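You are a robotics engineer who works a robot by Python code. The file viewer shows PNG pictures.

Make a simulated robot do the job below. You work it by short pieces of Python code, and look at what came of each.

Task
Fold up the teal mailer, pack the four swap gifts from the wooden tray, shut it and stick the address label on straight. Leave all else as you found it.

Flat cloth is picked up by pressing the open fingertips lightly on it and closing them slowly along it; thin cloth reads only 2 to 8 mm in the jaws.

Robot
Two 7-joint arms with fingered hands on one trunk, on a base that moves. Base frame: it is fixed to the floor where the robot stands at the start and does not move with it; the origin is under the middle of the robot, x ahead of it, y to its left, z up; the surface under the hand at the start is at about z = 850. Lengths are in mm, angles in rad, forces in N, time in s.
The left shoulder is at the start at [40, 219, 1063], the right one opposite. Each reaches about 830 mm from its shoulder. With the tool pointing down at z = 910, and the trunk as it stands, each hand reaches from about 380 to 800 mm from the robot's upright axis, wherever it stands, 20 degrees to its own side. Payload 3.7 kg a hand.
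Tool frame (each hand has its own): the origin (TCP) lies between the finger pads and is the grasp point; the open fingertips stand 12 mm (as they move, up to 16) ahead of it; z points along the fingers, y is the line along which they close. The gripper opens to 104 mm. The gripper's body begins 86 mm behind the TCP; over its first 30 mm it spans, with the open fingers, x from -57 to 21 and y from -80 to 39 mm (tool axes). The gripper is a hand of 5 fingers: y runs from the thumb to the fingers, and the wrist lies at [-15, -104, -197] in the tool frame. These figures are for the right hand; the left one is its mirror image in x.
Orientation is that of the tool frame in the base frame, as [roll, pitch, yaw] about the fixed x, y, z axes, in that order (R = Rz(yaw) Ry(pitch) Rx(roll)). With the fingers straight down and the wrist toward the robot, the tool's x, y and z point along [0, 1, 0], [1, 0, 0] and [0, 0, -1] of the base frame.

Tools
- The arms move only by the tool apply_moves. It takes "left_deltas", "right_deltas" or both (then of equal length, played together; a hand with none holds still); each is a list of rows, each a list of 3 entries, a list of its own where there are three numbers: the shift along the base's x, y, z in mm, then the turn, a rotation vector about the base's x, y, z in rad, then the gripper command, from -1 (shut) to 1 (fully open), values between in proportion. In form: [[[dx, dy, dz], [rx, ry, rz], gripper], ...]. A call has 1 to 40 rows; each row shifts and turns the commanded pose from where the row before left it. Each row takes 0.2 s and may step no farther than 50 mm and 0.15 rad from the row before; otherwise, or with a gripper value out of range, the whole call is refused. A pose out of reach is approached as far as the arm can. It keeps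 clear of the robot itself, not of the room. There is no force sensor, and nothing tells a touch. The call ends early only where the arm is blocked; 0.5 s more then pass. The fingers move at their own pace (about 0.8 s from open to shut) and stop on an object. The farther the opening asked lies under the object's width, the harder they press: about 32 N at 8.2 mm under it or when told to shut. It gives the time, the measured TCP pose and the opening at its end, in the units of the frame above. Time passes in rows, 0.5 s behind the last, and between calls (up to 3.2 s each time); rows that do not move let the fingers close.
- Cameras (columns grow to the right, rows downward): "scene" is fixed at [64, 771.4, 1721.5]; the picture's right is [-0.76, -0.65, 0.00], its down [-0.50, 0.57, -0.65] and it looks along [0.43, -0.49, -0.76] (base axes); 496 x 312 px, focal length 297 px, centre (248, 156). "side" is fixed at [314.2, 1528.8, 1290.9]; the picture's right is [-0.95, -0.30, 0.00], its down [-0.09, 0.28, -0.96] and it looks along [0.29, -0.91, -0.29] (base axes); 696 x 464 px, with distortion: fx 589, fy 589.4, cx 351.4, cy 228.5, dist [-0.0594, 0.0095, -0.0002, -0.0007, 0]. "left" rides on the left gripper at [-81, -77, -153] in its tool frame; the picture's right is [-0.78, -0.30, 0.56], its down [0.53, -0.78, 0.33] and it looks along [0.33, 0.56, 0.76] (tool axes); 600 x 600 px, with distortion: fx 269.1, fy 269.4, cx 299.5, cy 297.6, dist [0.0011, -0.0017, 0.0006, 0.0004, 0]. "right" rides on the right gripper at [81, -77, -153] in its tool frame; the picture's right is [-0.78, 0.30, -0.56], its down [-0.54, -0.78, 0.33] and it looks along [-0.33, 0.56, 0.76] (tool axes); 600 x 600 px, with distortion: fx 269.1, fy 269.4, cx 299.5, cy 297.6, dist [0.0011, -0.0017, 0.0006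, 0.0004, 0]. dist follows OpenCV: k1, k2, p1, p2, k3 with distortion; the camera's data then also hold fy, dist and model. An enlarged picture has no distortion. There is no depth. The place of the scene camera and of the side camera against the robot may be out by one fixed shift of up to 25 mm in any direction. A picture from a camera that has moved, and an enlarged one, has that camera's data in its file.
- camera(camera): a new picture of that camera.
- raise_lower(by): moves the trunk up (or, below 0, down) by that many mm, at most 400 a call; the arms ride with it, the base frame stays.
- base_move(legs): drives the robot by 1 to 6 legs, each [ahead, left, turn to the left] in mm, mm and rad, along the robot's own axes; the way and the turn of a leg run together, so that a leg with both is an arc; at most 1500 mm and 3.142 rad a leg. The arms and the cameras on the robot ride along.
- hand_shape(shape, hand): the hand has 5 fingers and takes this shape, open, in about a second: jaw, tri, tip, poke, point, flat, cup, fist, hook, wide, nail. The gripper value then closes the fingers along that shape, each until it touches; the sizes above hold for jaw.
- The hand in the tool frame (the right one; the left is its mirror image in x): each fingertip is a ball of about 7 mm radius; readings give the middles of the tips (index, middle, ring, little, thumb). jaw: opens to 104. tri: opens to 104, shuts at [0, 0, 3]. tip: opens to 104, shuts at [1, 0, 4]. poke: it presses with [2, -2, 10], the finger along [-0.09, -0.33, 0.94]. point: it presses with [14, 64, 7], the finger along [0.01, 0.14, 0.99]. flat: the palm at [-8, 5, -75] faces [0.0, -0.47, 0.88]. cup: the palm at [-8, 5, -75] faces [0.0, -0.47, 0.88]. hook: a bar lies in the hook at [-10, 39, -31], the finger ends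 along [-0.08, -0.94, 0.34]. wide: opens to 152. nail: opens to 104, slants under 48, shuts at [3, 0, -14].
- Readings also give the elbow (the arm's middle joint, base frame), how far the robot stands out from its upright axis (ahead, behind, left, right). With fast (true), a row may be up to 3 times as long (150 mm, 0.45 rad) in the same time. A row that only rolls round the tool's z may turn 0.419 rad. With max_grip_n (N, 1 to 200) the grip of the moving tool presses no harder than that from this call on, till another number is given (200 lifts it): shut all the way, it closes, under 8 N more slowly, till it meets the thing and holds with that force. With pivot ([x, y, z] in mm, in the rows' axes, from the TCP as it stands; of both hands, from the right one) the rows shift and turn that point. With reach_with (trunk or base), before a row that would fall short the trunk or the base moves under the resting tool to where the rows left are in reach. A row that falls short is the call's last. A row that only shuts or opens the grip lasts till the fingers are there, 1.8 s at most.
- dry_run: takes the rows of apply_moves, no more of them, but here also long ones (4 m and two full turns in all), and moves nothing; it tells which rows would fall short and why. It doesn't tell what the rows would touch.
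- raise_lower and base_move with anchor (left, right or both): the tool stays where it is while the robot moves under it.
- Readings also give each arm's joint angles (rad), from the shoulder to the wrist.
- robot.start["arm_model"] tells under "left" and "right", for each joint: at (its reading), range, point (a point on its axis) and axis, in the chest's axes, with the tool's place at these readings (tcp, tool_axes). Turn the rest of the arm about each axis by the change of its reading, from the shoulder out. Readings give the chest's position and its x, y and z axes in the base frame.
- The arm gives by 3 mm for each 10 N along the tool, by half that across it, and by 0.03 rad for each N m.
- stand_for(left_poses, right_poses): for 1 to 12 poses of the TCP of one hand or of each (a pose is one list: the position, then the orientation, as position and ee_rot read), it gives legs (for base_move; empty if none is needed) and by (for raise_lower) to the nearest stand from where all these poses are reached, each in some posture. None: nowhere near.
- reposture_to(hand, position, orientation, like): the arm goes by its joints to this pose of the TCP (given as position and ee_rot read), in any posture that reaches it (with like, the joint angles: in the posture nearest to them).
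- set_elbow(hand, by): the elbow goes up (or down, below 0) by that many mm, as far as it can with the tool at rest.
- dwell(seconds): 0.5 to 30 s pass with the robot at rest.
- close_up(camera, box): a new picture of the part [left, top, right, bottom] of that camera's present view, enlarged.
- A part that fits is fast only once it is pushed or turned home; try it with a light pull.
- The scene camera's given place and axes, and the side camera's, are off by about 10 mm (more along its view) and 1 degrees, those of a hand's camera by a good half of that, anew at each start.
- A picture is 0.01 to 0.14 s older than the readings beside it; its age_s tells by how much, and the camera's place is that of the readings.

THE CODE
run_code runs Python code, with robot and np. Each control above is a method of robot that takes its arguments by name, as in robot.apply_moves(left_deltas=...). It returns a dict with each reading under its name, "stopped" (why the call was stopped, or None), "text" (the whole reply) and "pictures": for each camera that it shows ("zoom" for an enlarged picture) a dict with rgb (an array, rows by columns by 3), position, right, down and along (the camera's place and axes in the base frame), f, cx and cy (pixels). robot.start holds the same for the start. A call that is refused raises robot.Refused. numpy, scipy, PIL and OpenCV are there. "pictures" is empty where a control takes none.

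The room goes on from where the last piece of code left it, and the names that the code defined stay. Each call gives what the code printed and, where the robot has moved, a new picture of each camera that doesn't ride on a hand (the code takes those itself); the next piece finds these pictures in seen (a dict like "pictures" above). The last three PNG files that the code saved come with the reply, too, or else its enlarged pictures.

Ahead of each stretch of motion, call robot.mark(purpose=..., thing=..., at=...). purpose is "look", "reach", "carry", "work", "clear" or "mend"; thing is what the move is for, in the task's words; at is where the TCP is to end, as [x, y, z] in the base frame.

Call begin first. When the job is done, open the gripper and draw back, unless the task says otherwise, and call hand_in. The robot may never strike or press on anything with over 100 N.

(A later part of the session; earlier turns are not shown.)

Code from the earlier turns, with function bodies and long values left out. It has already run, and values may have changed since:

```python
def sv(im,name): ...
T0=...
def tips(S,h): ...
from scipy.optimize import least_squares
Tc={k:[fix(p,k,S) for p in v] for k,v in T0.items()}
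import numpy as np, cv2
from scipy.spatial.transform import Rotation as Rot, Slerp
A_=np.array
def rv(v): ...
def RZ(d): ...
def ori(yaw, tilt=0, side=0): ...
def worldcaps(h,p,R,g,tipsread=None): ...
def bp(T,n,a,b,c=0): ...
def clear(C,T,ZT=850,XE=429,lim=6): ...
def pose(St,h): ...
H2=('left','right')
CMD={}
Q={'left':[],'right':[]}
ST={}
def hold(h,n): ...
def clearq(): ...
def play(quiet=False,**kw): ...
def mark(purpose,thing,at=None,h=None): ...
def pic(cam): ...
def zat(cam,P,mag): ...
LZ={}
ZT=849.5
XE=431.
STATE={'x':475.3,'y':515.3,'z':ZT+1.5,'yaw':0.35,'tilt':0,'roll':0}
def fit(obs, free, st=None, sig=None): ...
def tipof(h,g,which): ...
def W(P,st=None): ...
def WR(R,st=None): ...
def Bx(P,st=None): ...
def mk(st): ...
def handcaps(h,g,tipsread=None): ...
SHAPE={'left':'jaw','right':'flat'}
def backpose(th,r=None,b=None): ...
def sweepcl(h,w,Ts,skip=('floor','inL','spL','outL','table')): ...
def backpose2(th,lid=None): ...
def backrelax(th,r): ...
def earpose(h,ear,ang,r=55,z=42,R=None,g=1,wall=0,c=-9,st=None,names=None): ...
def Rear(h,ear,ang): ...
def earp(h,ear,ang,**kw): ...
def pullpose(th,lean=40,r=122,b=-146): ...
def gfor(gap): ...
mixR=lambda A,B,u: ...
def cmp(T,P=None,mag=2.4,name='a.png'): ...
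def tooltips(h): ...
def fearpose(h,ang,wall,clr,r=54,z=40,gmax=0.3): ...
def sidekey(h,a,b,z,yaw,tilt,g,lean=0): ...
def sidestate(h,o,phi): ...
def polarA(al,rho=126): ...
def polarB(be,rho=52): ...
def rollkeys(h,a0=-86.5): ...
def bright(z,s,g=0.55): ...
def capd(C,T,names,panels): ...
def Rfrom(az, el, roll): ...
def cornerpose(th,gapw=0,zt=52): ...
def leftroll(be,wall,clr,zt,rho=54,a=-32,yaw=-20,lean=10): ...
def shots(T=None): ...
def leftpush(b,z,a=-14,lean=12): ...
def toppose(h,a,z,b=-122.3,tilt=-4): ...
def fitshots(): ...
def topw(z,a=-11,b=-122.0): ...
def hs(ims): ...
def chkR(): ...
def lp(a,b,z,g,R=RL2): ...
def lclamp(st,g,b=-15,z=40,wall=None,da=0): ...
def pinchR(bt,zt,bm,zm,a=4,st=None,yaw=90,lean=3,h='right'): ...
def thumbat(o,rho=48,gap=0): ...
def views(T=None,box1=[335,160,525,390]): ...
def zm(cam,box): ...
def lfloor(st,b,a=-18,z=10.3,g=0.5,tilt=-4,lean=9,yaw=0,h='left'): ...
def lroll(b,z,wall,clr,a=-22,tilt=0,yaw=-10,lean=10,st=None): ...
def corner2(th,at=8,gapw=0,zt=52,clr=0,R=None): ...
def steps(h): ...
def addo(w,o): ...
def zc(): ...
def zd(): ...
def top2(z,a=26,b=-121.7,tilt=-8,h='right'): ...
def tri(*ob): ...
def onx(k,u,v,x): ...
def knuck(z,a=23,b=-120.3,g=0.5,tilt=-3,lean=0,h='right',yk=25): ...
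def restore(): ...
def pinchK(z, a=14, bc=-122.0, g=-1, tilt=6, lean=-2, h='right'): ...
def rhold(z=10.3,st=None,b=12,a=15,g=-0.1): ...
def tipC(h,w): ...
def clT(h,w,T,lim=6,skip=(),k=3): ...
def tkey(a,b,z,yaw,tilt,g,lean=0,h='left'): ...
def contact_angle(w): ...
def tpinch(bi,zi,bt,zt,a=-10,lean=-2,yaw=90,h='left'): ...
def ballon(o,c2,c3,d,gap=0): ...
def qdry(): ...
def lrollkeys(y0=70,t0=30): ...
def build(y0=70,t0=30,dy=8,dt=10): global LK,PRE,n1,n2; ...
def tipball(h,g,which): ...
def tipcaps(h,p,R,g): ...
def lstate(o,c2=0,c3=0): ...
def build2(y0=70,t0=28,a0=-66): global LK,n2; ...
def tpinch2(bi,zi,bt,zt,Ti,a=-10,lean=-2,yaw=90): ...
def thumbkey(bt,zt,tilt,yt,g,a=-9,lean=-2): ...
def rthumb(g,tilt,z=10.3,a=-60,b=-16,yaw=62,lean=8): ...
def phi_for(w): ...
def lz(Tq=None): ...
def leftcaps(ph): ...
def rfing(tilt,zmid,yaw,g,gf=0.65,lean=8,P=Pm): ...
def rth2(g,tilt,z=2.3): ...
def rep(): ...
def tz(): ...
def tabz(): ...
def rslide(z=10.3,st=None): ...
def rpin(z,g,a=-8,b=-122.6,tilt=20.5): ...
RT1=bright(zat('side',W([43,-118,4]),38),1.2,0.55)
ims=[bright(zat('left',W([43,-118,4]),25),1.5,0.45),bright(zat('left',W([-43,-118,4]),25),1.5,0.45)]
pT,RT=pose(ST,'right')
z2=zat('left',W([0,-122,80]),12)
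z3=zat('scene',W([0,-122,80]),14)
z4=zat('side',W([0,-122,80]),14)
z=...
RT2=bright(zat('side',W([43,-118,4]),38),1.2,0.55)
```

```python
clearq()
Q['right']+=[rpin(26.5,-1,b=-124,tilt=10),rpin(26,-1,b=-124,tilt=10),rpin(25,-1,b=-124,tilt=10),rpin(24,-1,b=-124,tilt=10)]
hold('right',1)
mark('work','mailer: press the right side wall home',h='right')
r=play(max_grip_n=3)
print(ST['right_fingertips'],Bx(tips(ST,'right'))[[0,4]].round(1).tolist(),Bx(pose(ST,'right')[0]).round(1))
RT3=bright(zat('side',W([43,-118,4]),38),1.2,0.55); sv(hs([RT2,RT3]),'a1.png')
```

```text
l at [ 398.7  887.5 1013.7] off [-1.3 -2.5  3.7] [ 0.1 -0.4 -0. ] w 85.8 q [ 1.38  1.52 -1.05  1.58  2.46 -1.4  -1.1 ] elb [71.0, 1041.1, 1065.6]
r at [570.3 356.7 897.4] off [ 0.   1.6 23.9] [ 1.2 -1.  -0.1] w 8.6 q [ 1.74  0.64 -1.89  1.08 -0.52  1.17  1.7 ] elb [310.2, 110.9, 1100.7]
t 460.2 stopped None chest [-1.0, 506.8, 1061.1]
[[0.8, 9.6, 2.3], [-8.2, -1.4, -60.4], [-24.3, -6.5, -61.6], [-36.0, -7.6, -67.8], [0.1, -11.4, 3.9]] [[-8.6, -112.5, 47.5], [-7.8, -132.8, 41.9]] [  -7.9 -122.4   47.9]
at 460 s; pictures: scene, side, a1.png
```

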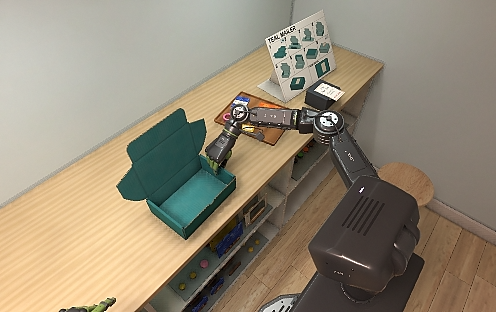

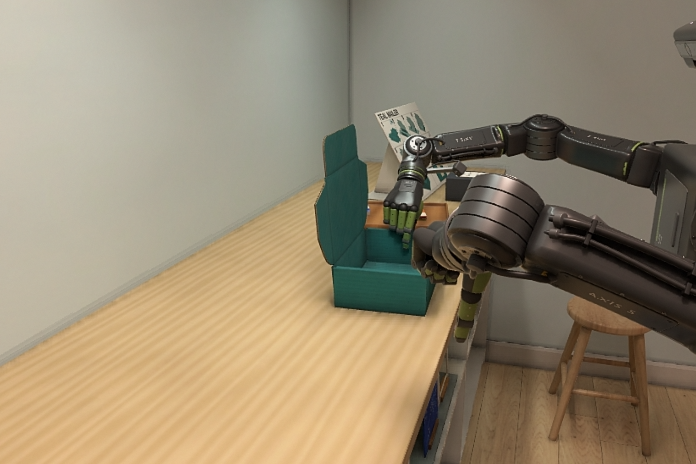

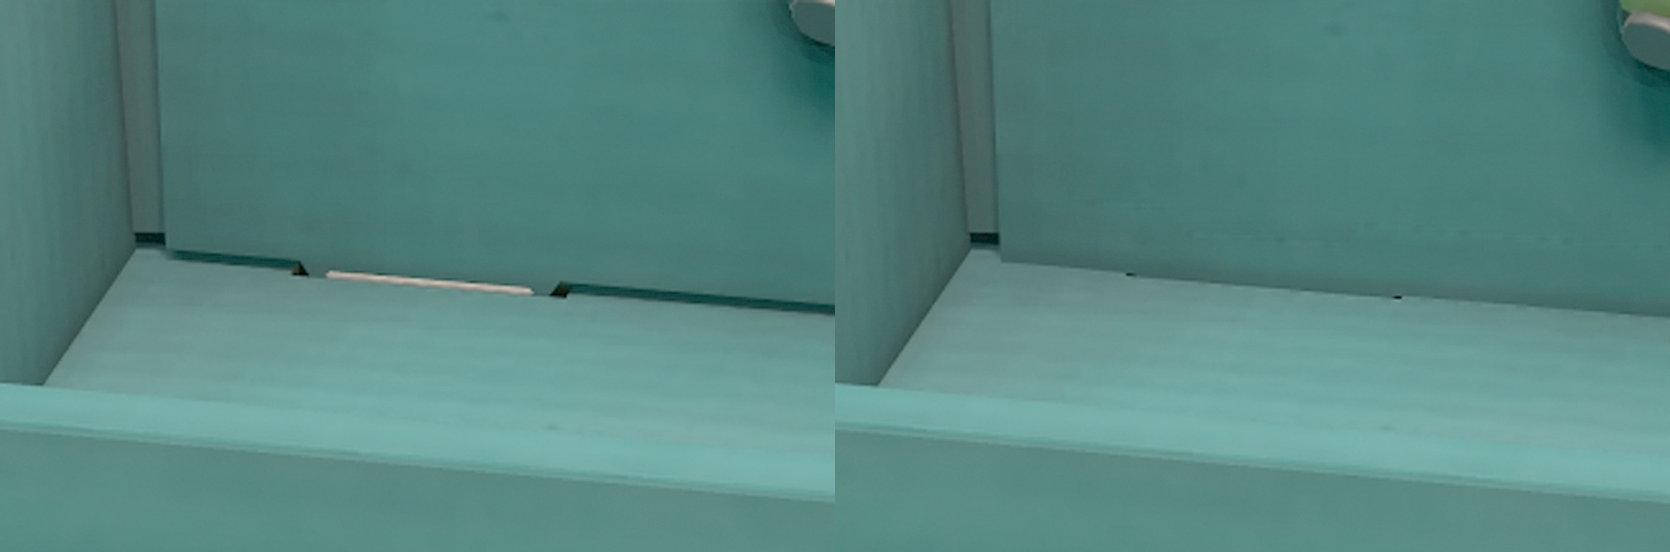

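```python
clearq()
for z in (31,38,45,50): Q['right'].append(rpin(z,-1,b=-123.5,tilt=10))
Q['right']+=[rpin(54,-0.55,b=-123.5,tilt=10),rpin(66,-0.1,b=-123.5,tilt=10),rpin(92,0.3,b=-124,tilt=9)]
p=rpin(122,0.6,a=-20,b=-135,tilt=6); Q['right'].append((p[0],RZ(-6)@p[1],0.6))
print(steps('right'),qdry())
mark('clear','mailer: let go of the right side wall',h='right')
r=play(max_grip_n=15)
RT4=bright(zat('side',W([43,-118,4]),38),1.2,0.55); sv(hs([RT3,RT4]),'a1.png')
views(mk(STATE),box1=[290,150,480,330])
```

```text
(np.float64(34.13209633175202), np.float64(0.11706954317879838)) every row is in reach
l at [ 400.5  888.2 1013.6] off [ 0.5 -1.8  3.6] [ 0.2 -0.2  0.1] w 85.8 q [ 1.38  1.52 -1.04  1.57  2.46 -1.41 -1.1 ] elb [70.2, 1039.0, 1063.7]
r at [559.3 342.4 971.9] off [ 0.6 -1.2  0.4] [-0.1  0.2 -0.1] w 83.9 q [ 1.98  0.67 -1.99  1.18 -0.55  1.19  1.94] elb [286.3, 105.3, 1157.7]
t 462.3 stopped None chest [3.0, 505.1, 1061.4]
at 462 s; pictures: scene, side, a1.png, a.png, b.png
```

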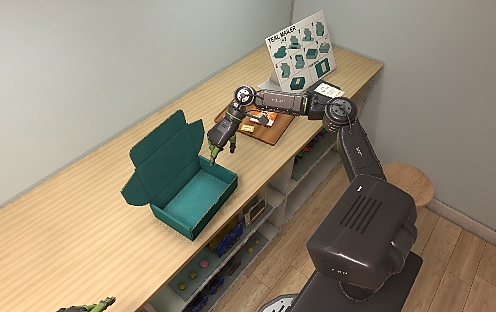

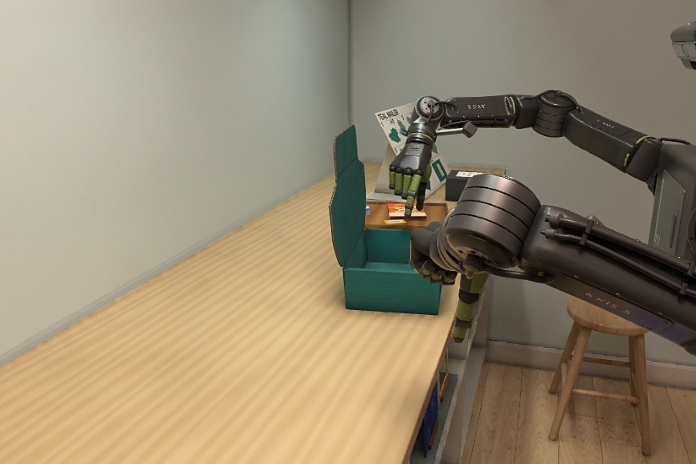

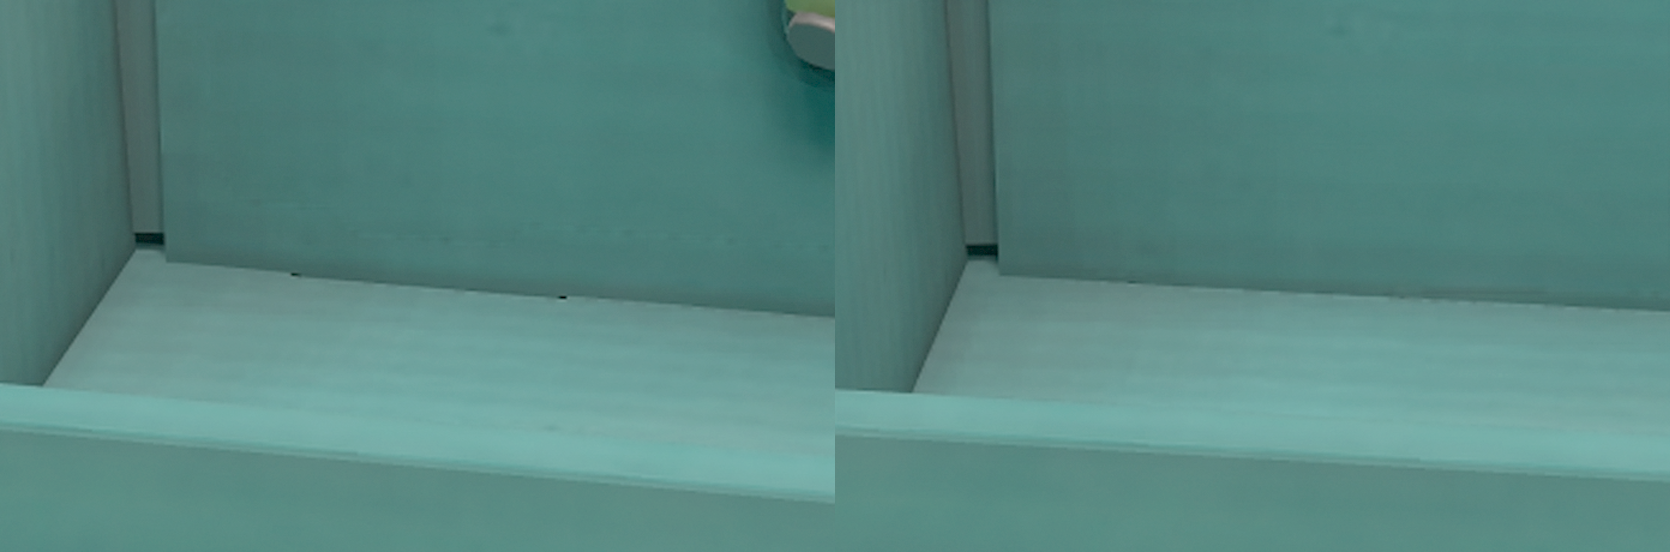

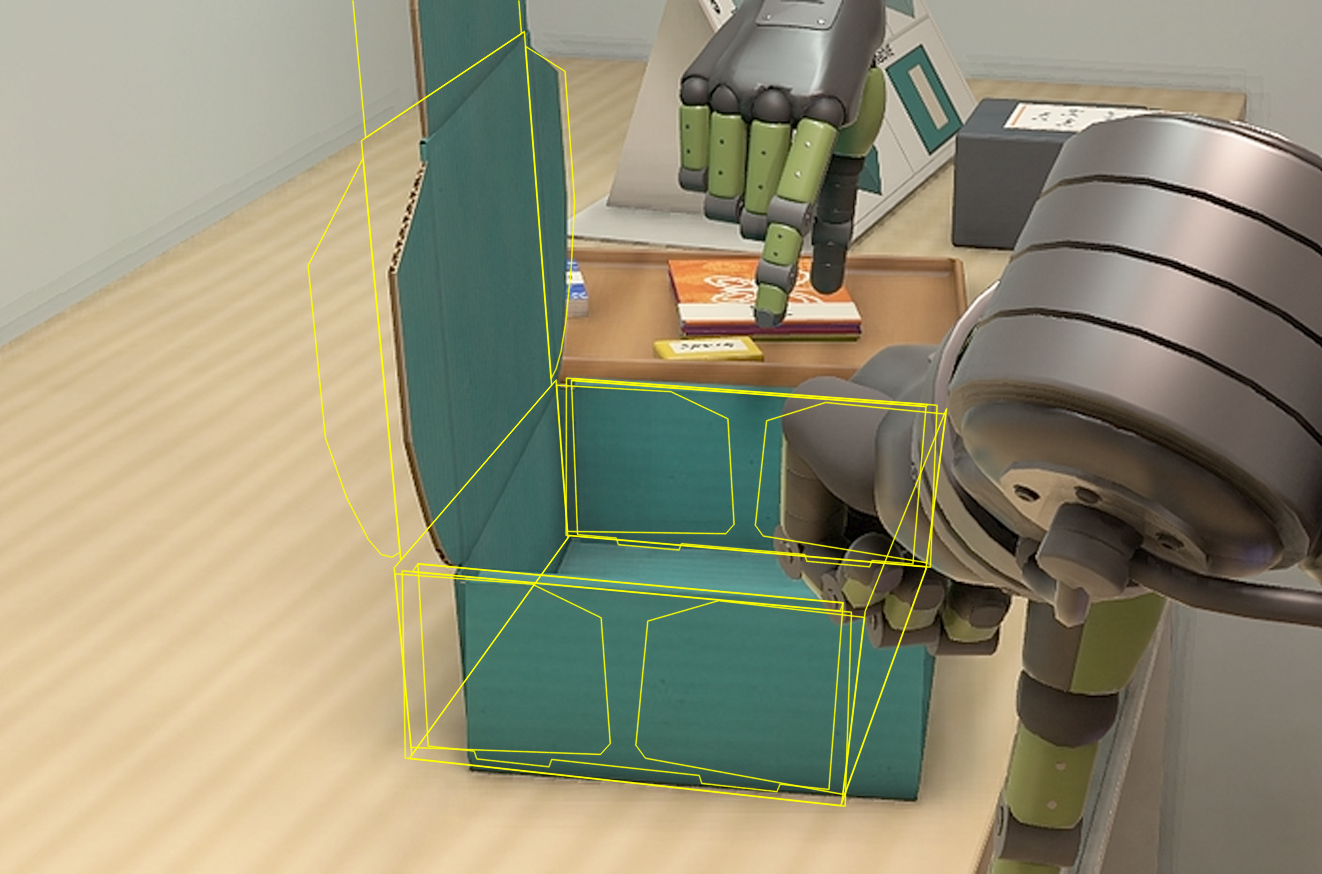

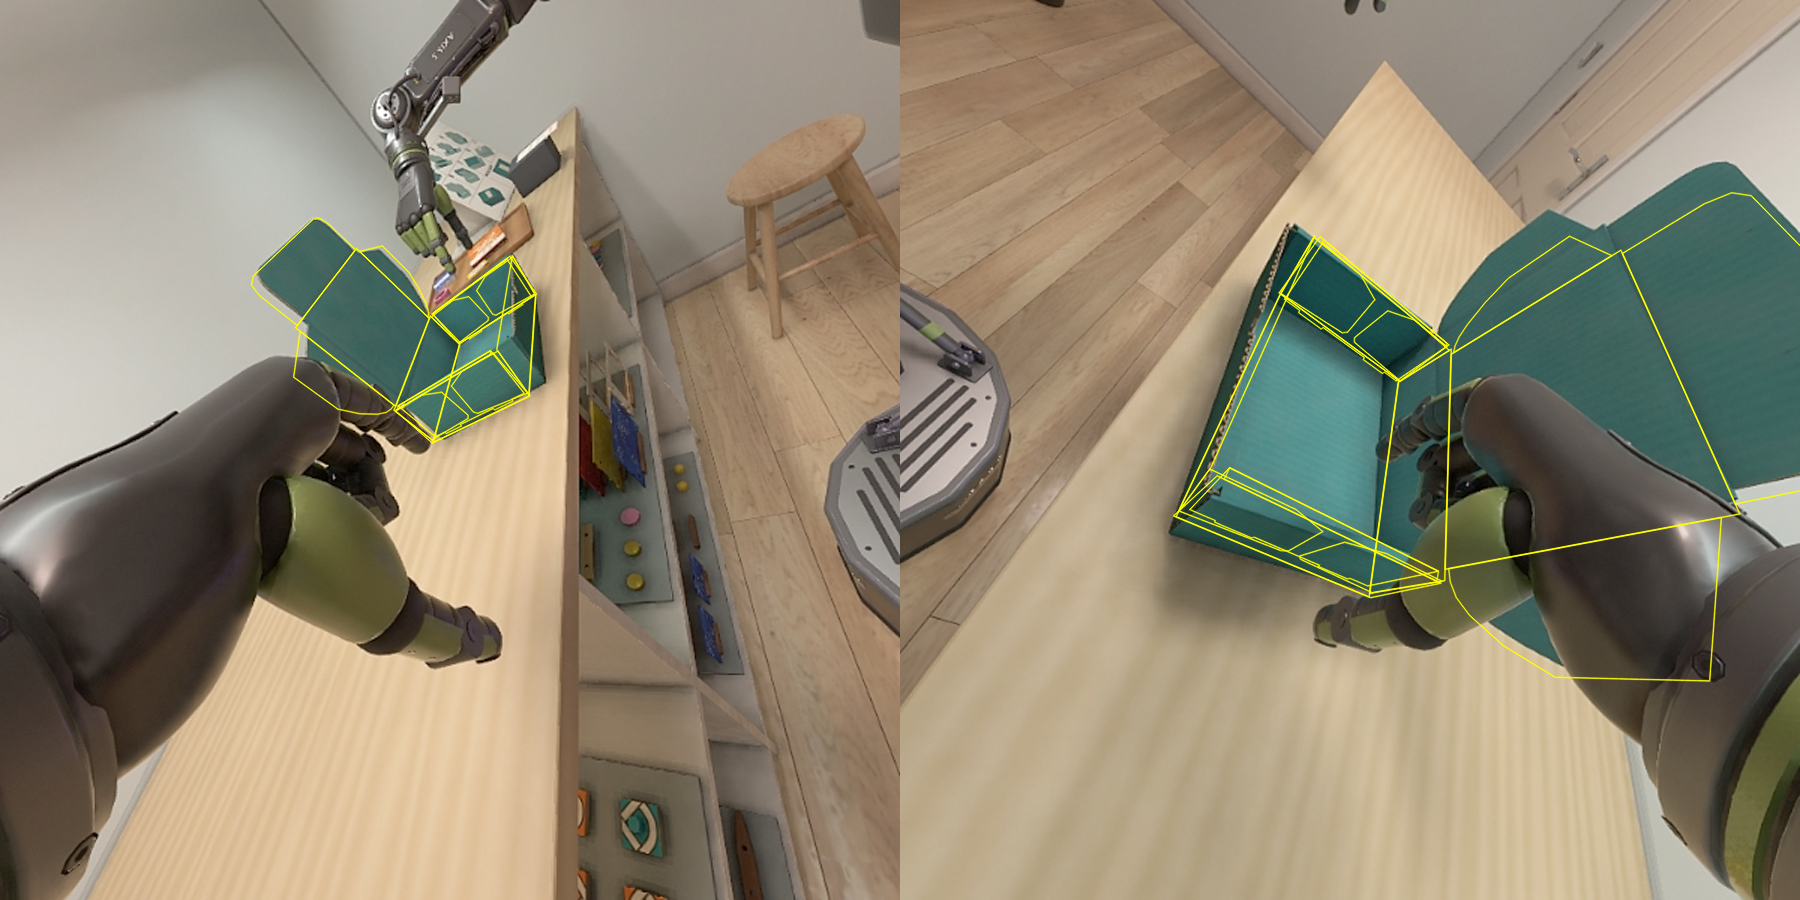

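```python
st=fit([('z1',470,771,'outL',83,125.7,-1.5),('z1',918,799,'outL',-83,125.7,-1.5),('z1',424,141,'lid',315.4,114.5,0),('z1',393,271,'flL',286,180,0),('z1',560,72,'flR',286,-180),('z1',527,31,'lid',315.4,-114.5),('z1',455,577,'back',156.4,122.6,0),('r',1288-900,227,'front',-156.4,122.6,0),('r',1171-900,533,'outR',-83,-125.7,-1.5),('r',1548-900,211,'flL',286,180,0),('r',1607-900,226,'lid',315.4,114.5,0),('l',544,383,'outL',-83,125.7,-1.5)],['x','y','yaw','lid','back','front'],dict(STATE,x=558,yaw=8),sig={'front':2,'back':1,'x':30})
STATE.update(st); STATE.update(spR=93,inR=87); T=mk(STATE)
ims=[bright(zat('right',W([43,118,4]),20),1.5,0.45),bright(zat('right',W([-43,118,4]),20),1.5,0.45)]
sv(hs(ims),'a1.png'); print(Bx(pic('right')['position']))
ims=[bright(zat('left',W([43,-118,4]),30),1.5,0.45),bright(zat('scene',W([-43,-118,4]),30),1.8,0.5)]
sv(hs(ims),'a2.png')
```

```text
{'x': 562.0, 'y': 473.9, 'yaw': 8.1, 'lid': -0.3, 'back': 86.3, 'front': 86.0} res [2.7 1.7 1.6 0.9 2.1 1.2 0.5 2.  3.3 1.1 3.  3.8]
[-131.39 -207.24  267.1 ]
at 462 s; pictures: a1.png, a2.png
```

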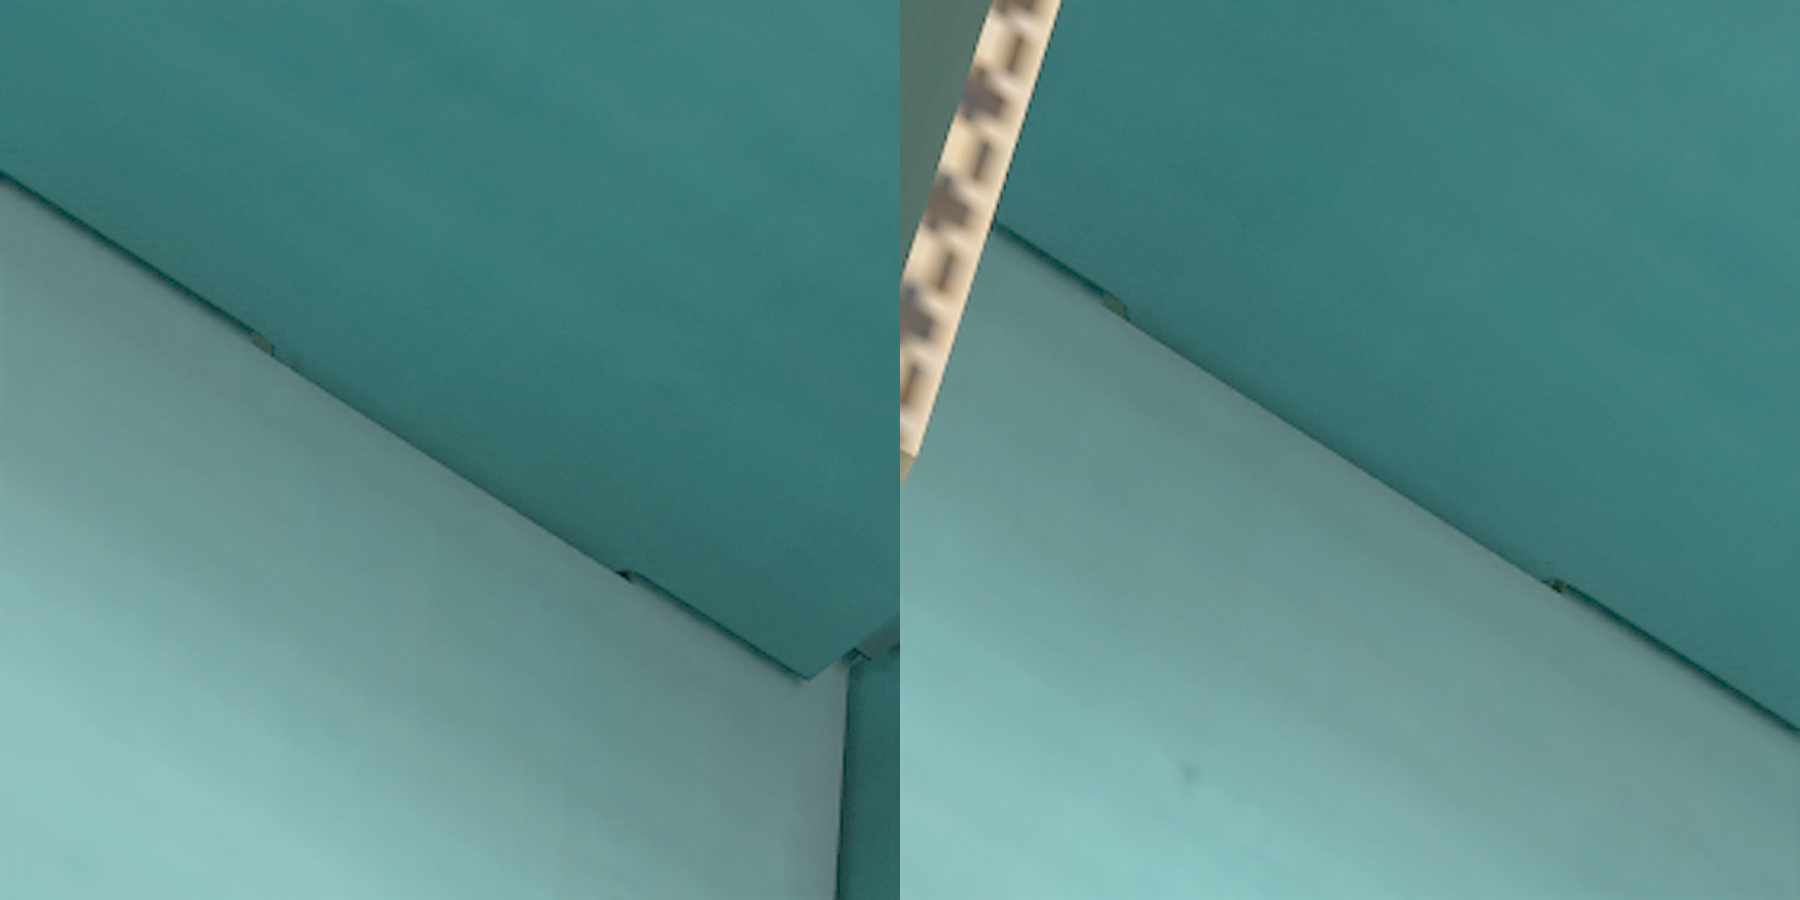

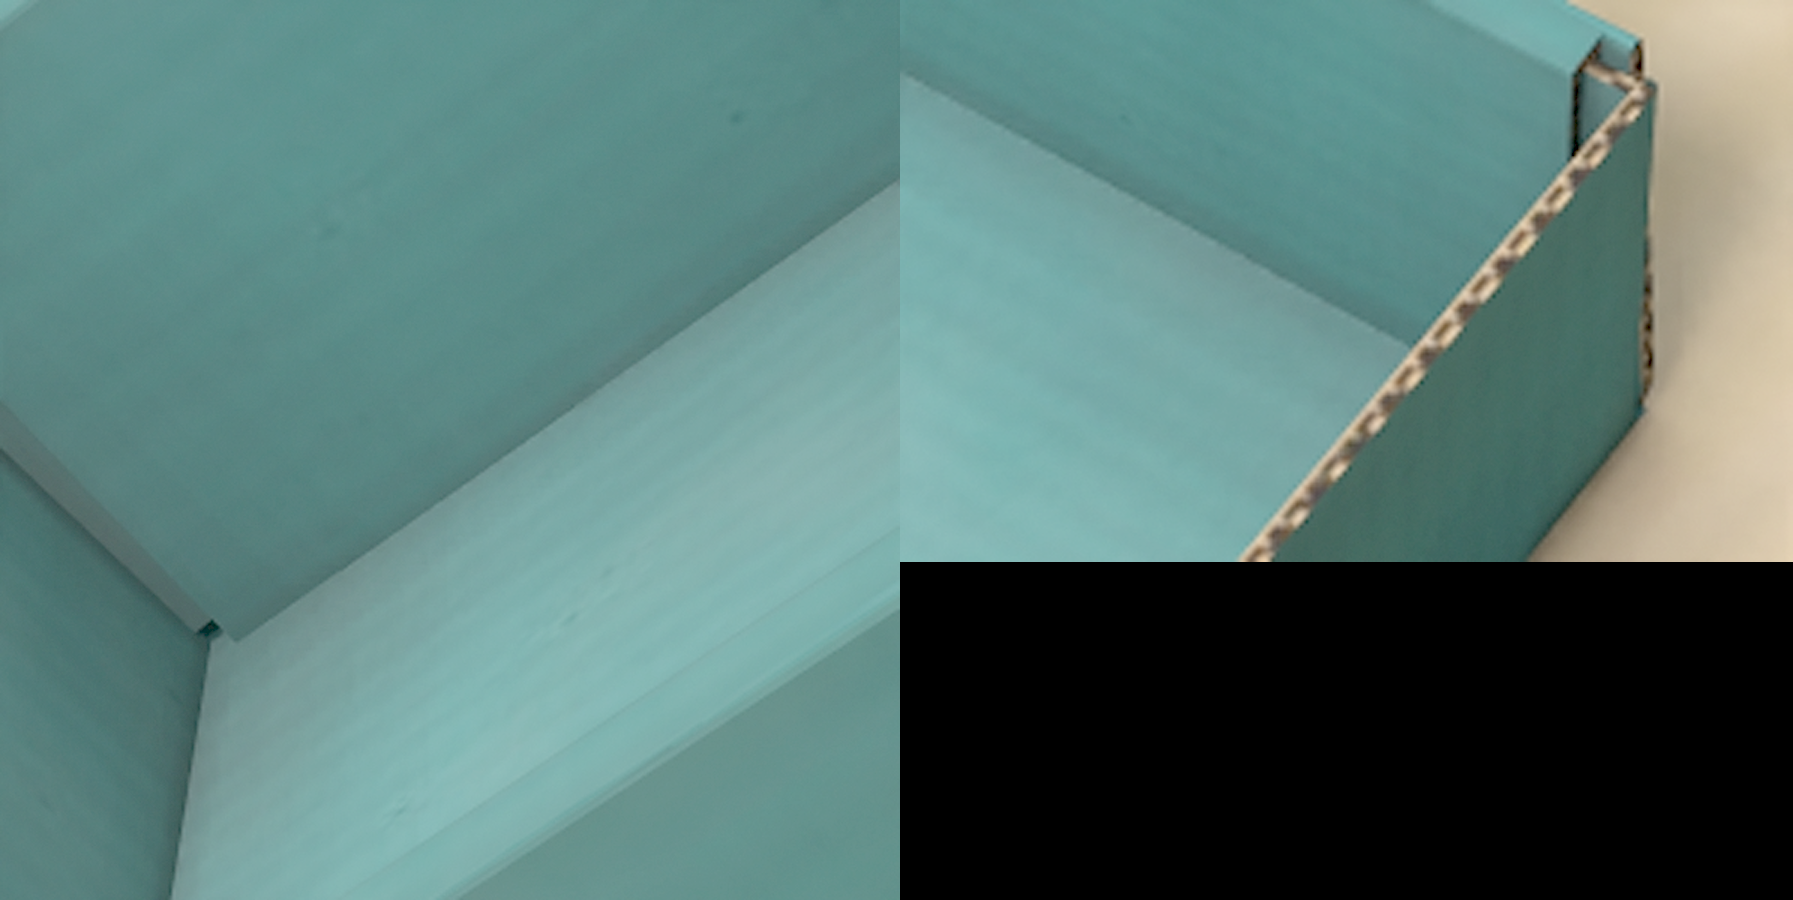

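```python
def P6(p,R): return [float(x) for x in p]+[float(x) for x in Rot.from_matrix(R).as_euler('xyz')]
Rp=[P6([795,-16,862],ori(21)),P6([659,-37,862],ori(18)),P6([769,95,862],ori(20)),P6([665,95,862],ori(10)),P6([562,500,880],ori(8)),P6([562,420,960],ori(8)),P6([600,100,980],ori(15))]
Lp=[P6(W([-9,124,50]),WR(ori(-90,10,2)))]
r=robot.stand_for(left_poses=Lp,right_poses=Rp); print(r['text'])
r=robot.stand_for(right_poses=Rp+[P6([440,-330,935],ori(0,45))],left_poses=Lp); print(r['text'])
z=zm('scene',[205,60,355,155]); sv(bright(z,3,0.8),'a1.png')
print(type(T0),len(T0),type(Tc),len(Tc))
```

```text
legs: [[150.0, -150.0, 0.0], [0.0, 0.0, 0.262]]
by: 0.0
legs: [[150.0, -225.0, 0.0], [0.0, 0.0, 0.262]]
by: 0.0
<class 'dict'> 4 <class 'dict'> 4
at 462 s; pictures: scene, side, a1.png
```

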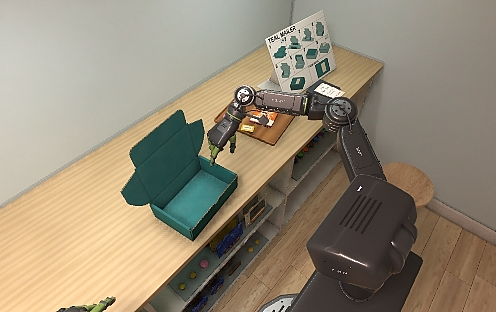

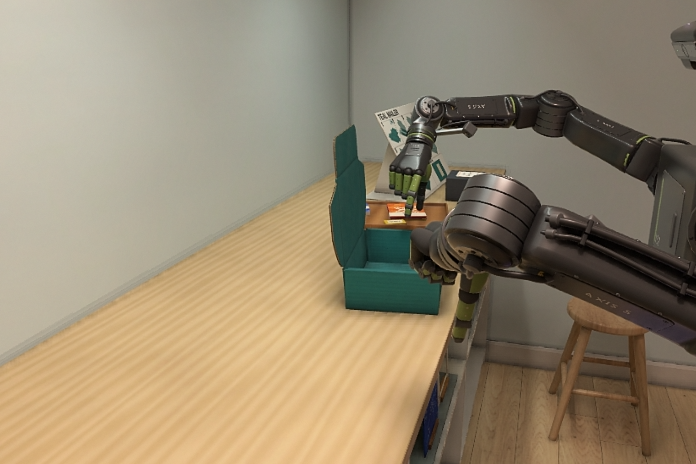

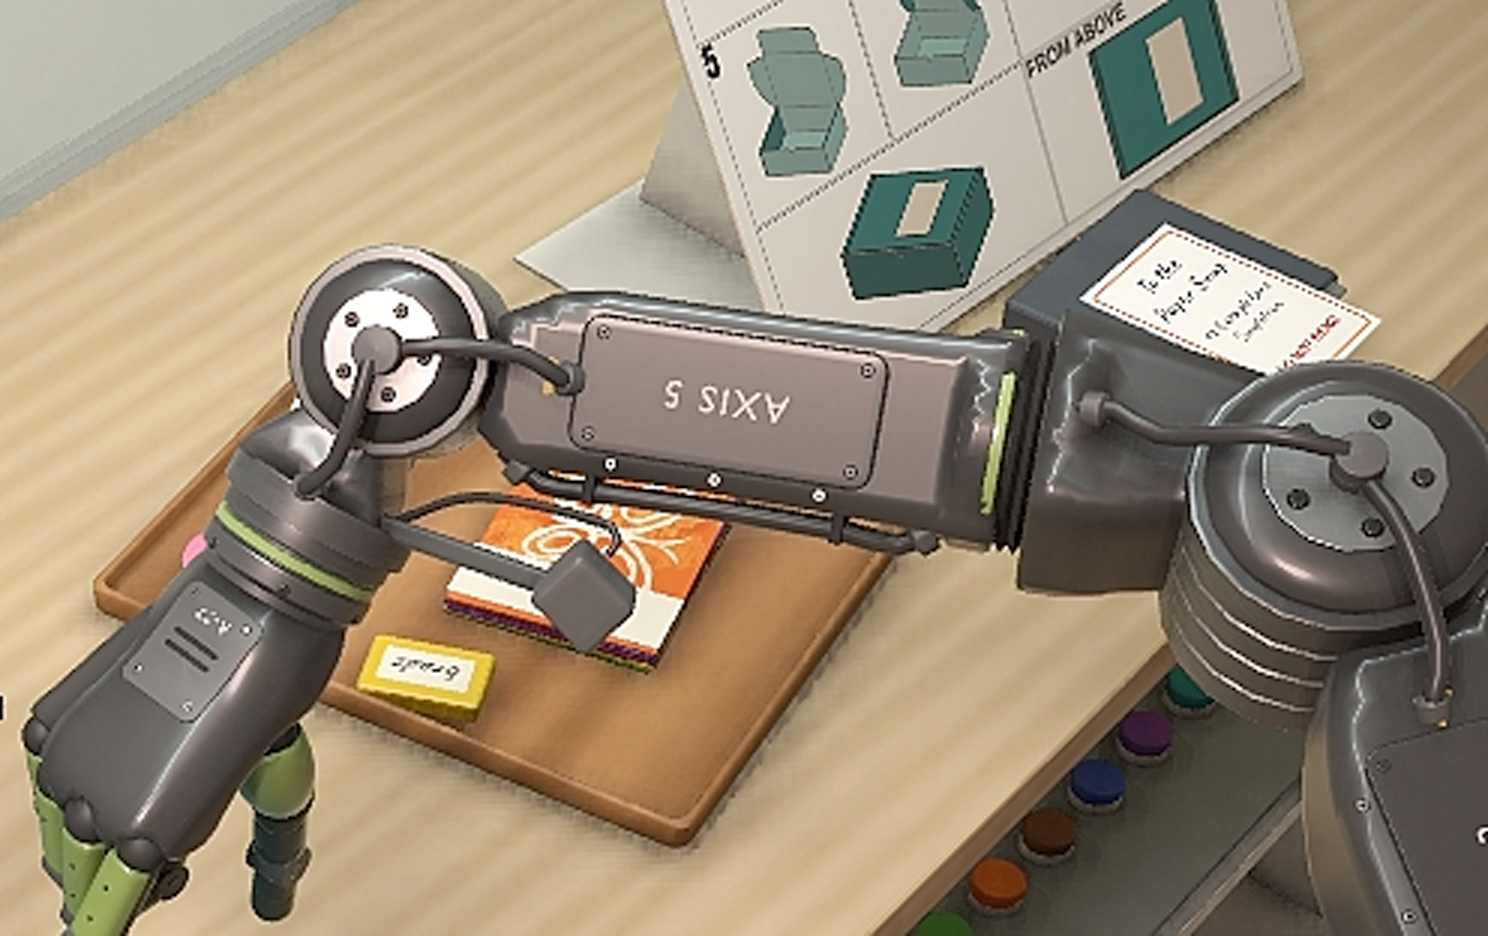

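```python
print(ST['robot x, y, heading'])
def hyp(h,poses,B,v=48,w=0.14):
    b0=A_(ST['robot x, y, heading'],float); Rr=RZ(np.degrees(b0[2]-B[2])); out=[]
    p,R,g=CMD[h]; rows=[]
    for q,S in poses:
        q2=Rr@(A_(q,float)-A_([B[0],B[1],0]))+A_([b0[0],b0[1],0]); S2=Rr@S
        rows.append([(q2-p).tolist(),Rot.from_matrix(S2@R.T).as_rotvec().tolist(),float(g)]); p,R=q2,S2
    # split in calls within the length limit
    r=robot.dry_run(**{h+'_deltas':rows}); return r['text'].split('\n')[0][:230]
PK=[([659,-37,960],ori(18)),([659,-37,862],ori(18)),([650,0,985],ori(18)),([562,300,985],ori(12)),([562,500,975],ori(8)),([562,500,865],ori(8)),([562,500,975],ori(8)),([580,280,985],ori(12)),([795,-16,930],ori(21)),([795,-16,862],ori(21)),([769,95,930],ori(20)),([769,95,862],ori(20)),([560,0,1000],ori(0,20)),([400,-330,935],ori(0,50))]
for B in [(75,300,0.26),(110,300,0.15),(120,290,0.0),(90,340,0.26)]:
    print(B,hyp('right',PK,B)); print('   L',hyp('left',[(W([-9,150,130]),WR(ori(-90,10,2))),(W([-9,124,25]),WR(ori(-90,10,2)))],B))
```

```text
[1.2, 504.9, 0.01]
(75, 300, 0.26) right hand would fall short: row 3, 4, 5, 6, 7, 8, 9, 13, 14 (row 3: joint 6, 7 at its end (1 is at the shoulder); short by 26.0 mm and 0.0 rad; another posture of the arm reaches the last pose; with reach_with the robot looks for
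   L every row is in reach
(110, 300, 0.15) right hand would fall short: row 3, 4, 5, 6, 7, 8, 9, 13, 14 (row 3: joint 6, 7 at its end (1 is at the shoulder); short by 45.0 mm and 0.0 rad; another posture of the arm reaches the last pose; with reach_with the robot looks for
   L every row is in reach
(120, 290, 0.0) right hand would fall short: row 3, 4, 5, 6, 7, 8, 9, 13, 14 (row 3: joint 6, 7 at its end (1 is at the shoulder); short by 33.0 mm and 0.0 rad; another posture of the arm reaches the last pose; with reach_with the robot looks for
   L every row is in reach
(90, 340, 0.26) right hand would fall short: row 3, 4, 5, 6, 7, 8, 9, 13, 14 (row 3: joint 6, 7 at its end (1 is at the shoulder); short by 10.0 mm and 0.0 rad; another posture of the arm reaches the last pose; with reach_with the robot looks for
   L every row is in reach
at 462 s; pictures: scene, side
```

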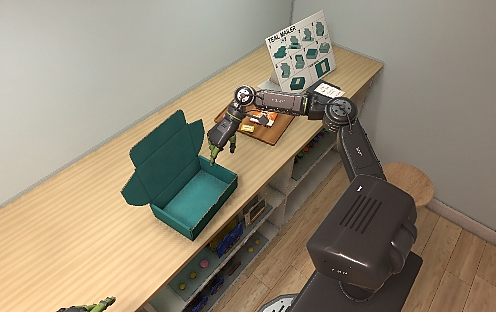

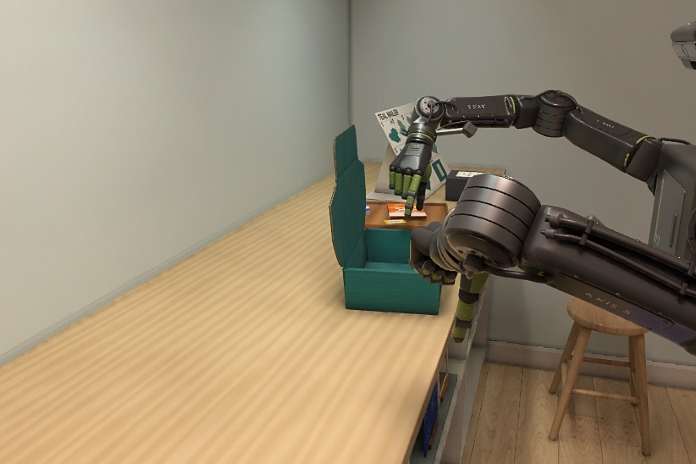

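```python
AM=robot.start['arm_model']
for h in H2:
    m=AM[h]; print(h,{k:(v if k!='joints' else '') for k,v in m.items()} if isinstance(m,dict) else '')
    for j in (m['joints'] if isinstance(m,dict) and 'joints' in m else []): print(j)
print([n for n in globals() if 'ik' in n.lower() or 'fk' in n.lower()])
print({k:ST[k] for k in ST if 'chest' in k or 'joint' in k})
```

```text
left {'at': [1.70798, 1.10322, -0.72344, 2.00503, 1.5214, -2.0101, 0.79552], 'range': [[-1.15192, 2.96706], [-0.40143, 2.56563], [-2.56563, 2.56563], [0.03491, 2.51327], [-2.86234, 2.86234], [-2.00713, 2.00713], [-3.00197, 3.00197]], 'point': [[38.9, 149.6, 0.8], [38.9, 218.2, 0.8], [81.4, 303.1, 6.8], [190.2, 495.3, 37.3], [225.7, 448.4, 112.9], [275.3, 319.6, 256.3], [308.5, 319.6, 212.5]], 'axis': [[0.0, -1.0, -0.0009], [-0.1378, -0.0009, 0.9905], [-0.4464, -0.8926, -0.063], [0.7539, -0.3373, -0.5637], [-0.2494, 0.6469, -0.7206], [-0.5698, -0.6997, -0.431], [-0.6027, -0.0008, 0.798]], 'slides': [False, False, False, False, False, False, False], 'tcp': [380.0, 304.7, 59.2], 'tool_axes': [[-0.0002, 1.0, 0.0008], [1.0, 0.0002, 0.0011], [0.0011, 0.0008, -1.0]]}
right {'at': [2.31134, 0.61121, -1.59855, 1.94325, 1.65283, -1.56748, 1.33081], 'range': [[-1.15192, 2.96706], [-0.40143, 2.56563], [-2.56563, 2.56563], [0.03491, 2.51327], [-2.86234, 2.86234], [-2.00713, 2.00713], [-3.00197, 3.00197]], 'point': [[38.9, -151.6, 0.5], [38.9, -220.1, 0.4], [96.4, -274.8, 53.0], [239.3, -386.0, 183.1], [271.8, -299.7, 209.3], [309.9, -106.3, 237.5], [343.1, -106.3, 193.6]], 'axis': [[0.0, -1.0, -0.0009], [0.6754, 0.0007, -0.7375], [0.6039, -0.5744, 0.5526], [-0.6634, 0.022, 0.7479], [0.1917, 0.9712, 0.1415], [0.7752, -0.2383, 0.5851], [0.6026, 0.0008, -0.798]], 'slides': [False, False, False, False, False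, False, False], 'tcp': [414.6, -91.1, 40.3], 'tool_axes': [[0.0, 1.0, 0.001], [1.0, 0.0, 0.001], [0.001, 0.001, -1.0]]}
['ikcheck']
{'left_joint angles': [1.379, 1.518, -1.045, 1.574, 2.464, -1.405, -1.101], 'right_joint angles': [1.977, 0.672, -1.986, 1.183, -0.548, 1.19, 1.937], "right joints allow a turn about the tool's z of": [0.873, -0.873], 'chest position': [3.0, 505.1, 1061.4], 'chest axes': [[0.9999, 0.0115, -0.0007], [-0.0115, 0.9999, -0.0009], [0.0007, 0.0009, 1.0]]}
at 462 s; pictures: none, as the robot has not moved
```

```python
def fk(h,q):
    m=AM[h]; Rt=np.eye(3); t=np.zeros(3); pts=[]
    for i in range(7):
        P=A_(m['point'][i]); pts.append(Rt@P+t); Ri=rv(A_(m['axis'][i])/np.linalg.norm(m['axis'][i])*(q[i]-m['at'][i]))
        t=Rt@(P-Ri@P)+t; Rt=Rt@Ri
    return Rt@A_(m['tcp'])+t,Rt@A_(m['tool_axes']).T,pts
def chestof(B,z=1062): return A_([B[0]+2,B[1],z]),RZ(np.degrees(B[2]))
def ik(h,p,R,q0,B,z=1062,wq=0.6,marg=0.06):
    c,Rc=chestof(B,z); pc=Rc.T@(A_(p,float)-c); Rcc=Rc.T@R; rg=A_(AM[h]['range']); mid=rg.mean(1); half=(rg[:,1]-rg[:,0])/2
    def f(q):
        a,b,_=fk(h,q); return np.concatenate([a-pc,300*Rot.from_matrix(b@Rcc.T).as_rotvec(),wq*(q-q0),1.5*((q-mid)/half)**5])
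    s=least_squares(f,np.clip(q0,rg[:,0]+marg+1e-3,rg[:,1]-marg-1e-3),bounds=(rg[:,0]+marg,rg[:,1]-marg),max_nfev=60)
    return s.x,float(np.linalg.norm(s.fun[:6]))
a,b,_=fk('right',A_(ST['right_joint angles'])); print(a+A_(ST['chest position']),pose(ST,'right')[0])
def ikpath(h,poses,q0,B,z=1062,show=True):
    q=A_(q0,float); worst=0
    for p,R in poses:
        q,e=ik(h,p,R,q,B,z); worst=max(worst,e)
        if show: print(np.round(p),q.round(2),round(e,1))
    return worst
q0=[2.0,0.6,-1.6,1.5,1.9,-1.4,0.9]
for B in [(75,300,0.26),(110,300,0.1)]:
    print(B); ikpath('right',PK,q0,B)
```

```text
[557.19 334.83 973.31] [559.3 342.4 971.9]
(75, 300, 0.26)
[659 -37 960] [ 1.86  1.46 -1.58  1.65  1.53 -1.2   0.15] 0.0
[659 -37 862] [ 1.6   1.5  -1.62  1.7   1.46 -0.92  0.19] 0.0
[650   0 985] [ 1.81  1.41 -1.45  1.73  1.49 -1.29  0.28] 0.0
[562 300 985] [ 1.99  0.71 -1.65  2.03  1.31 -1.48  1.38] 0.0
[562 500 975] [ 1.97  0.05 -1.72  1.44  1.34 -1.45  1.53] 0.0
[562 500 865] [ 1.75  0.05 -1.8   1.51  1.11 -1.39  1.67] 0.0
[562 500 975] [ 1.97  0.05 -1.72  1.44  1.34 -1.45  1.53] 0.0
[580 280 985] [ 2.04  0.77 -1.73  2.    1.33 -1.4   1.31] 0.0
[795 -16 930] [ 1.67  1.01 -1.5   0.95  1.64 -1.09 -0.19] 0.0
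[795 -16 862] [ 1.5   1.03 -1.45  0.98  1.62 -0.96 -0.19] 0.0
[769  95 930] [ 1.63  0.97 -1.45  1.29  1.4  -1.12  0.25] 0.0
[769  95 862] [ 1.49  0.99 -1.45  1.32  1.34 -0.99  0.28] 0.0
[ 560    0 1000] [ 1.66  1.79 -1.27  2.38  1.08 -1.2   0.92] 0.0
[ 400 -330  935] [ 1.86  2.51 -1.72  1.48  2.8  -0.8  -1.48] 28.9
(110, 300, 0.1)
[659 -37 960] [ 1.84  1.29 -1.59  1.68  1.55 -1.16  0.2 ] 0.0
[659 -37 862] [ 1.58  1.33 -1.6   1.73  1.43 -0.93  0.24] 0.0
[650   0 985] [ 1.8   1.24 -1.47  1.75  1.51 -1.26  0.32] 0.0
[562 300 985] [ 2.    0.52 -1.63  2.01  1.33 -1.44  1.41] 0.0
[562 500 975] [ 1.98 -0.14 -1.67  1.39  1.35 -1.45  1.53] 0.0
[562 500 865] [ 1.72 -0.15 -1.74  1.46  1.09 -1.42  1.65] 0.0
[562 500 975] [ 1.96 -0.14 -1.65  1.39  1.33 -1.46  1.52] 0.0
[580 280 985] [ 2.02  0.58 -1.68  1.99  1.34 -1.38  1.34] 0.0
[795 -16 930] [ 1.65  0.85 -1.47  0.99  1.61 -1.09 -0.14] 0.0
[795 -16 862] [ 1.5   0.87 -1.44  1.02  1.57 -0.97 -0.14] 0.0
[769  95 930] [ 1.62  0.8  -1.44  1.31  1.39 -1.12  0.29] 0.0
[769  95 862] [ 1.49  0.81 -1.45  1.33  1.31 -1.    0.32] 0.0
[ 560    0 1000] [ 1.65  1.6  -1.26  2.4   1.06 -1.22  0.98] 0.0
[ 400 -330  935] [ 1.22  2.36 -1.85  1.68  0.74  0.81  0.84] 0.0
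at 462 s; pictures: none, as the robot has not moved
```

```python
def jawcaps(h,w):
    sh=SHAPE[h]; SHAPE[h]='jaw'; C=worldcaps(h,*w); SHAPE[h]=sh; return C
def jtip(h,g,n):
    sh=SHAPE[h]; SHAPE[h]='jaw'; v=tipof(h,g,n).copy(); SHAPE[h]=sh; return v
def clJ(h,w,T,lim=6,skip=(),k=3): return [(round(float(a),1),b,c) for a,b,c in clear(jawcaps(h,w),T,ZT,XE,lim=lim) if c not in skip][:k]
sh=SHAPE['right']; SHAPE['right']='jaw'
for g in (0.0,-0.2):
    for c in handcaps('right',g):
        if c[0][:5] in('index','middl','ring','ringD','thumb'): print(g,c[0],np.round(c[1],0),np.round(c[2],0),c[3])
SHAPE['right']=sh
FING=[a+b for a in('index','middle','ring','little') for b in('','D','P')]
def tau_for(w,st):
    C=jawcaps('right',w)
    # the tuck swings forward until it is clear of the fingers
    for tau in np.arange(-15,125,1.0):
        Tq=mk(dict(st,tuck=tau)); n=Tq['tuck'][0][:,2]; o=bp(Tq,'tuck',350,0,0)
        tipsb=[(a-o)@n for nm,a,b,r in C if nm in('middle',)]
        if capd(C,Tq,FING,['tuck'])>0 and (tipsb[0]<0): return tau
def tuck1(beta,g=0.0,drop=6,st=None,b=-5):
    st=STATE if st is None else st; Tq=mk(st); R=WR(ori(0,90-beta),st)
    return bp(Tq,'lid',315.4-drop,b,8.8)-R@jtip('right',g,'thumb'),R,g
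for beta in (48,42,36,28,20,12,5):
    w=tuck1(beta); tau=tau_for(w,STATE); Tq=mk(dict(STATE,tuck=tau))
    print(beta,Bx(w[0]).round(0),tau,clJ('right',w,Tq,6,k=5))
```

```text
0.0 index [ 6. 33.  4.] [  7.  37. -14.] 7.5
0.0 indexD [  7.  37. -14.] [  7.  38. -40.] 8.5
0.0 indexP [  7.  38. -40.] [  9.  22. -87.] 9.5
0.0 indexM [  9.  22. -87.] [   4.  -45. -128.] 15.0
0.0 middle [-11.  33.   4.] [-11.  40. -14.] 7.5
0.0 middleD [-11.  40. -14.] [-11.  43. -42.] 8.5
0.0 middleP [-11.  43. -42.] [-11.  26. -92.] 9.5
0.0 middleM [-11.  26. -92.] [ -12.  -45. -128.] 15.0
0.0 ring [-28.  34.   0.] [-28.  39. -16.] 7.5
0.0 ringD [-28.  39. -16.] [-28.  40. -42.] 8.5
0.0 thumb [  0. -34.   2.] [  0. -43. -18.] 7.5
0.0 thumbD [  0. -43. -18.] [  0. -43. -54.] 9.5
0.0 thumbB [  0. -42. -66.] [  0. -38. -95.] 16.0
-0.2 index [ 6. 28.  4.] [  7.  33. -13.] 7.5
-0.2 indexD [  7.  33. -13.] [  7.  35. -40.] 8.5
-0.2 indexP [  7.  35. -40.] [  9.  22. -87.] 9.5
-0.2 indexM [  9.  22. -87.] [   4.  -45. -128.] 15.0
-0.2 middle [-11.  28.   4.] [-11.  35. -13.] 7.5
-0.2 middleD [-11.  35. -13.] [-11.  40. -41.] 8.5
-0.2 middleP [-11.  40. -41.] [-11.  26. -92.] 9.5
-0.2 middleM [-11.  26. -92.] [ -12.  -45. -128.] 15.0
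-0.2 ring [-27.  29.   0.] [-28.  34. -16.] 7.5
-0.2 ringD [-28.  34. -16.] [-28.  37. -42.] 8.5
-0.2 thumb [  0. -28.   3.] [  0. -39. -17.] 7.5
-0.2 thumbD [  0. -39. -17.] [  0. -41. -53.] 9.5
-0.2 thumbB [  0. -40. -66.] [  0. -38. -95.] 16.0
48 [111.  -5. 254.] 4.0 [(-0.2, 'thumb', 'lid'), (0.0, 'littleP', 'tuck'), (1.1, 'littleD', 'tuck'), (1.7, 'indexP', 'tuck'), (1.9, 'thumb', 'tuck')]
42 [109.  -5. 256.] 9.0 [(-0.2, 'thumb', 'lid'), (0.3, 'littleP', 'tuck'), (0.7, 'littleD', 'tuck'), (1.8, 'indexP', 'tuck'), (1.8, 'thumb', 'tuck')]
36 [106.  -5. 258.] 14.0 [(-0.2, 'thumb', 'lid'), (0.5, 'littleD', 'tuck'), (1.0, 'littleP', 'tuck'), (1.8, 'thumb', 'tuck'), (2.0, 'indexP', 'tuck')]
28 [102.  -5. 260.] 21.0 [(-0.2, 'thumb', 'lid'), (0.6, 'littleD', 'tuck'), (1.7, 'thumb', 'tuck'), (2.3, 'littleP', 'tuck'), (2.5, 'indexP', 'tuck')]
20 [ 97.  -5. 262.] 27.0 [(-0.2, 'thumb', 'lid'), (0.1, 'littleD', 'tuck'), (1.7, 'thumb', 'tuck'), (2.7, 'indexP', 'tuck'), (3.1, 'indexD', 'tuck')]
12 [ 93.  -5. 263.] 34.0 [(-0.2, 'thumb', 'lid'), (0.6, 'littleD', 'tuck'), (1.7, 'thumb', 'tuck'), (3.2, 'indexD', 'tuck'), (3.7, 'indexP', 'tuck')]
5 [ 89.  -5. 263.] 39.0 [(-0.2, 'thumb', 'lid'), (0.4, 'littleD', 'tuck'), (1.6, 'thumb', 'tuck'), (2.6, 'indexD', 'tuck'), (2.9, 'little', 'tuck')]
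at 462 s; pictures: none, as the robot has not moved
```

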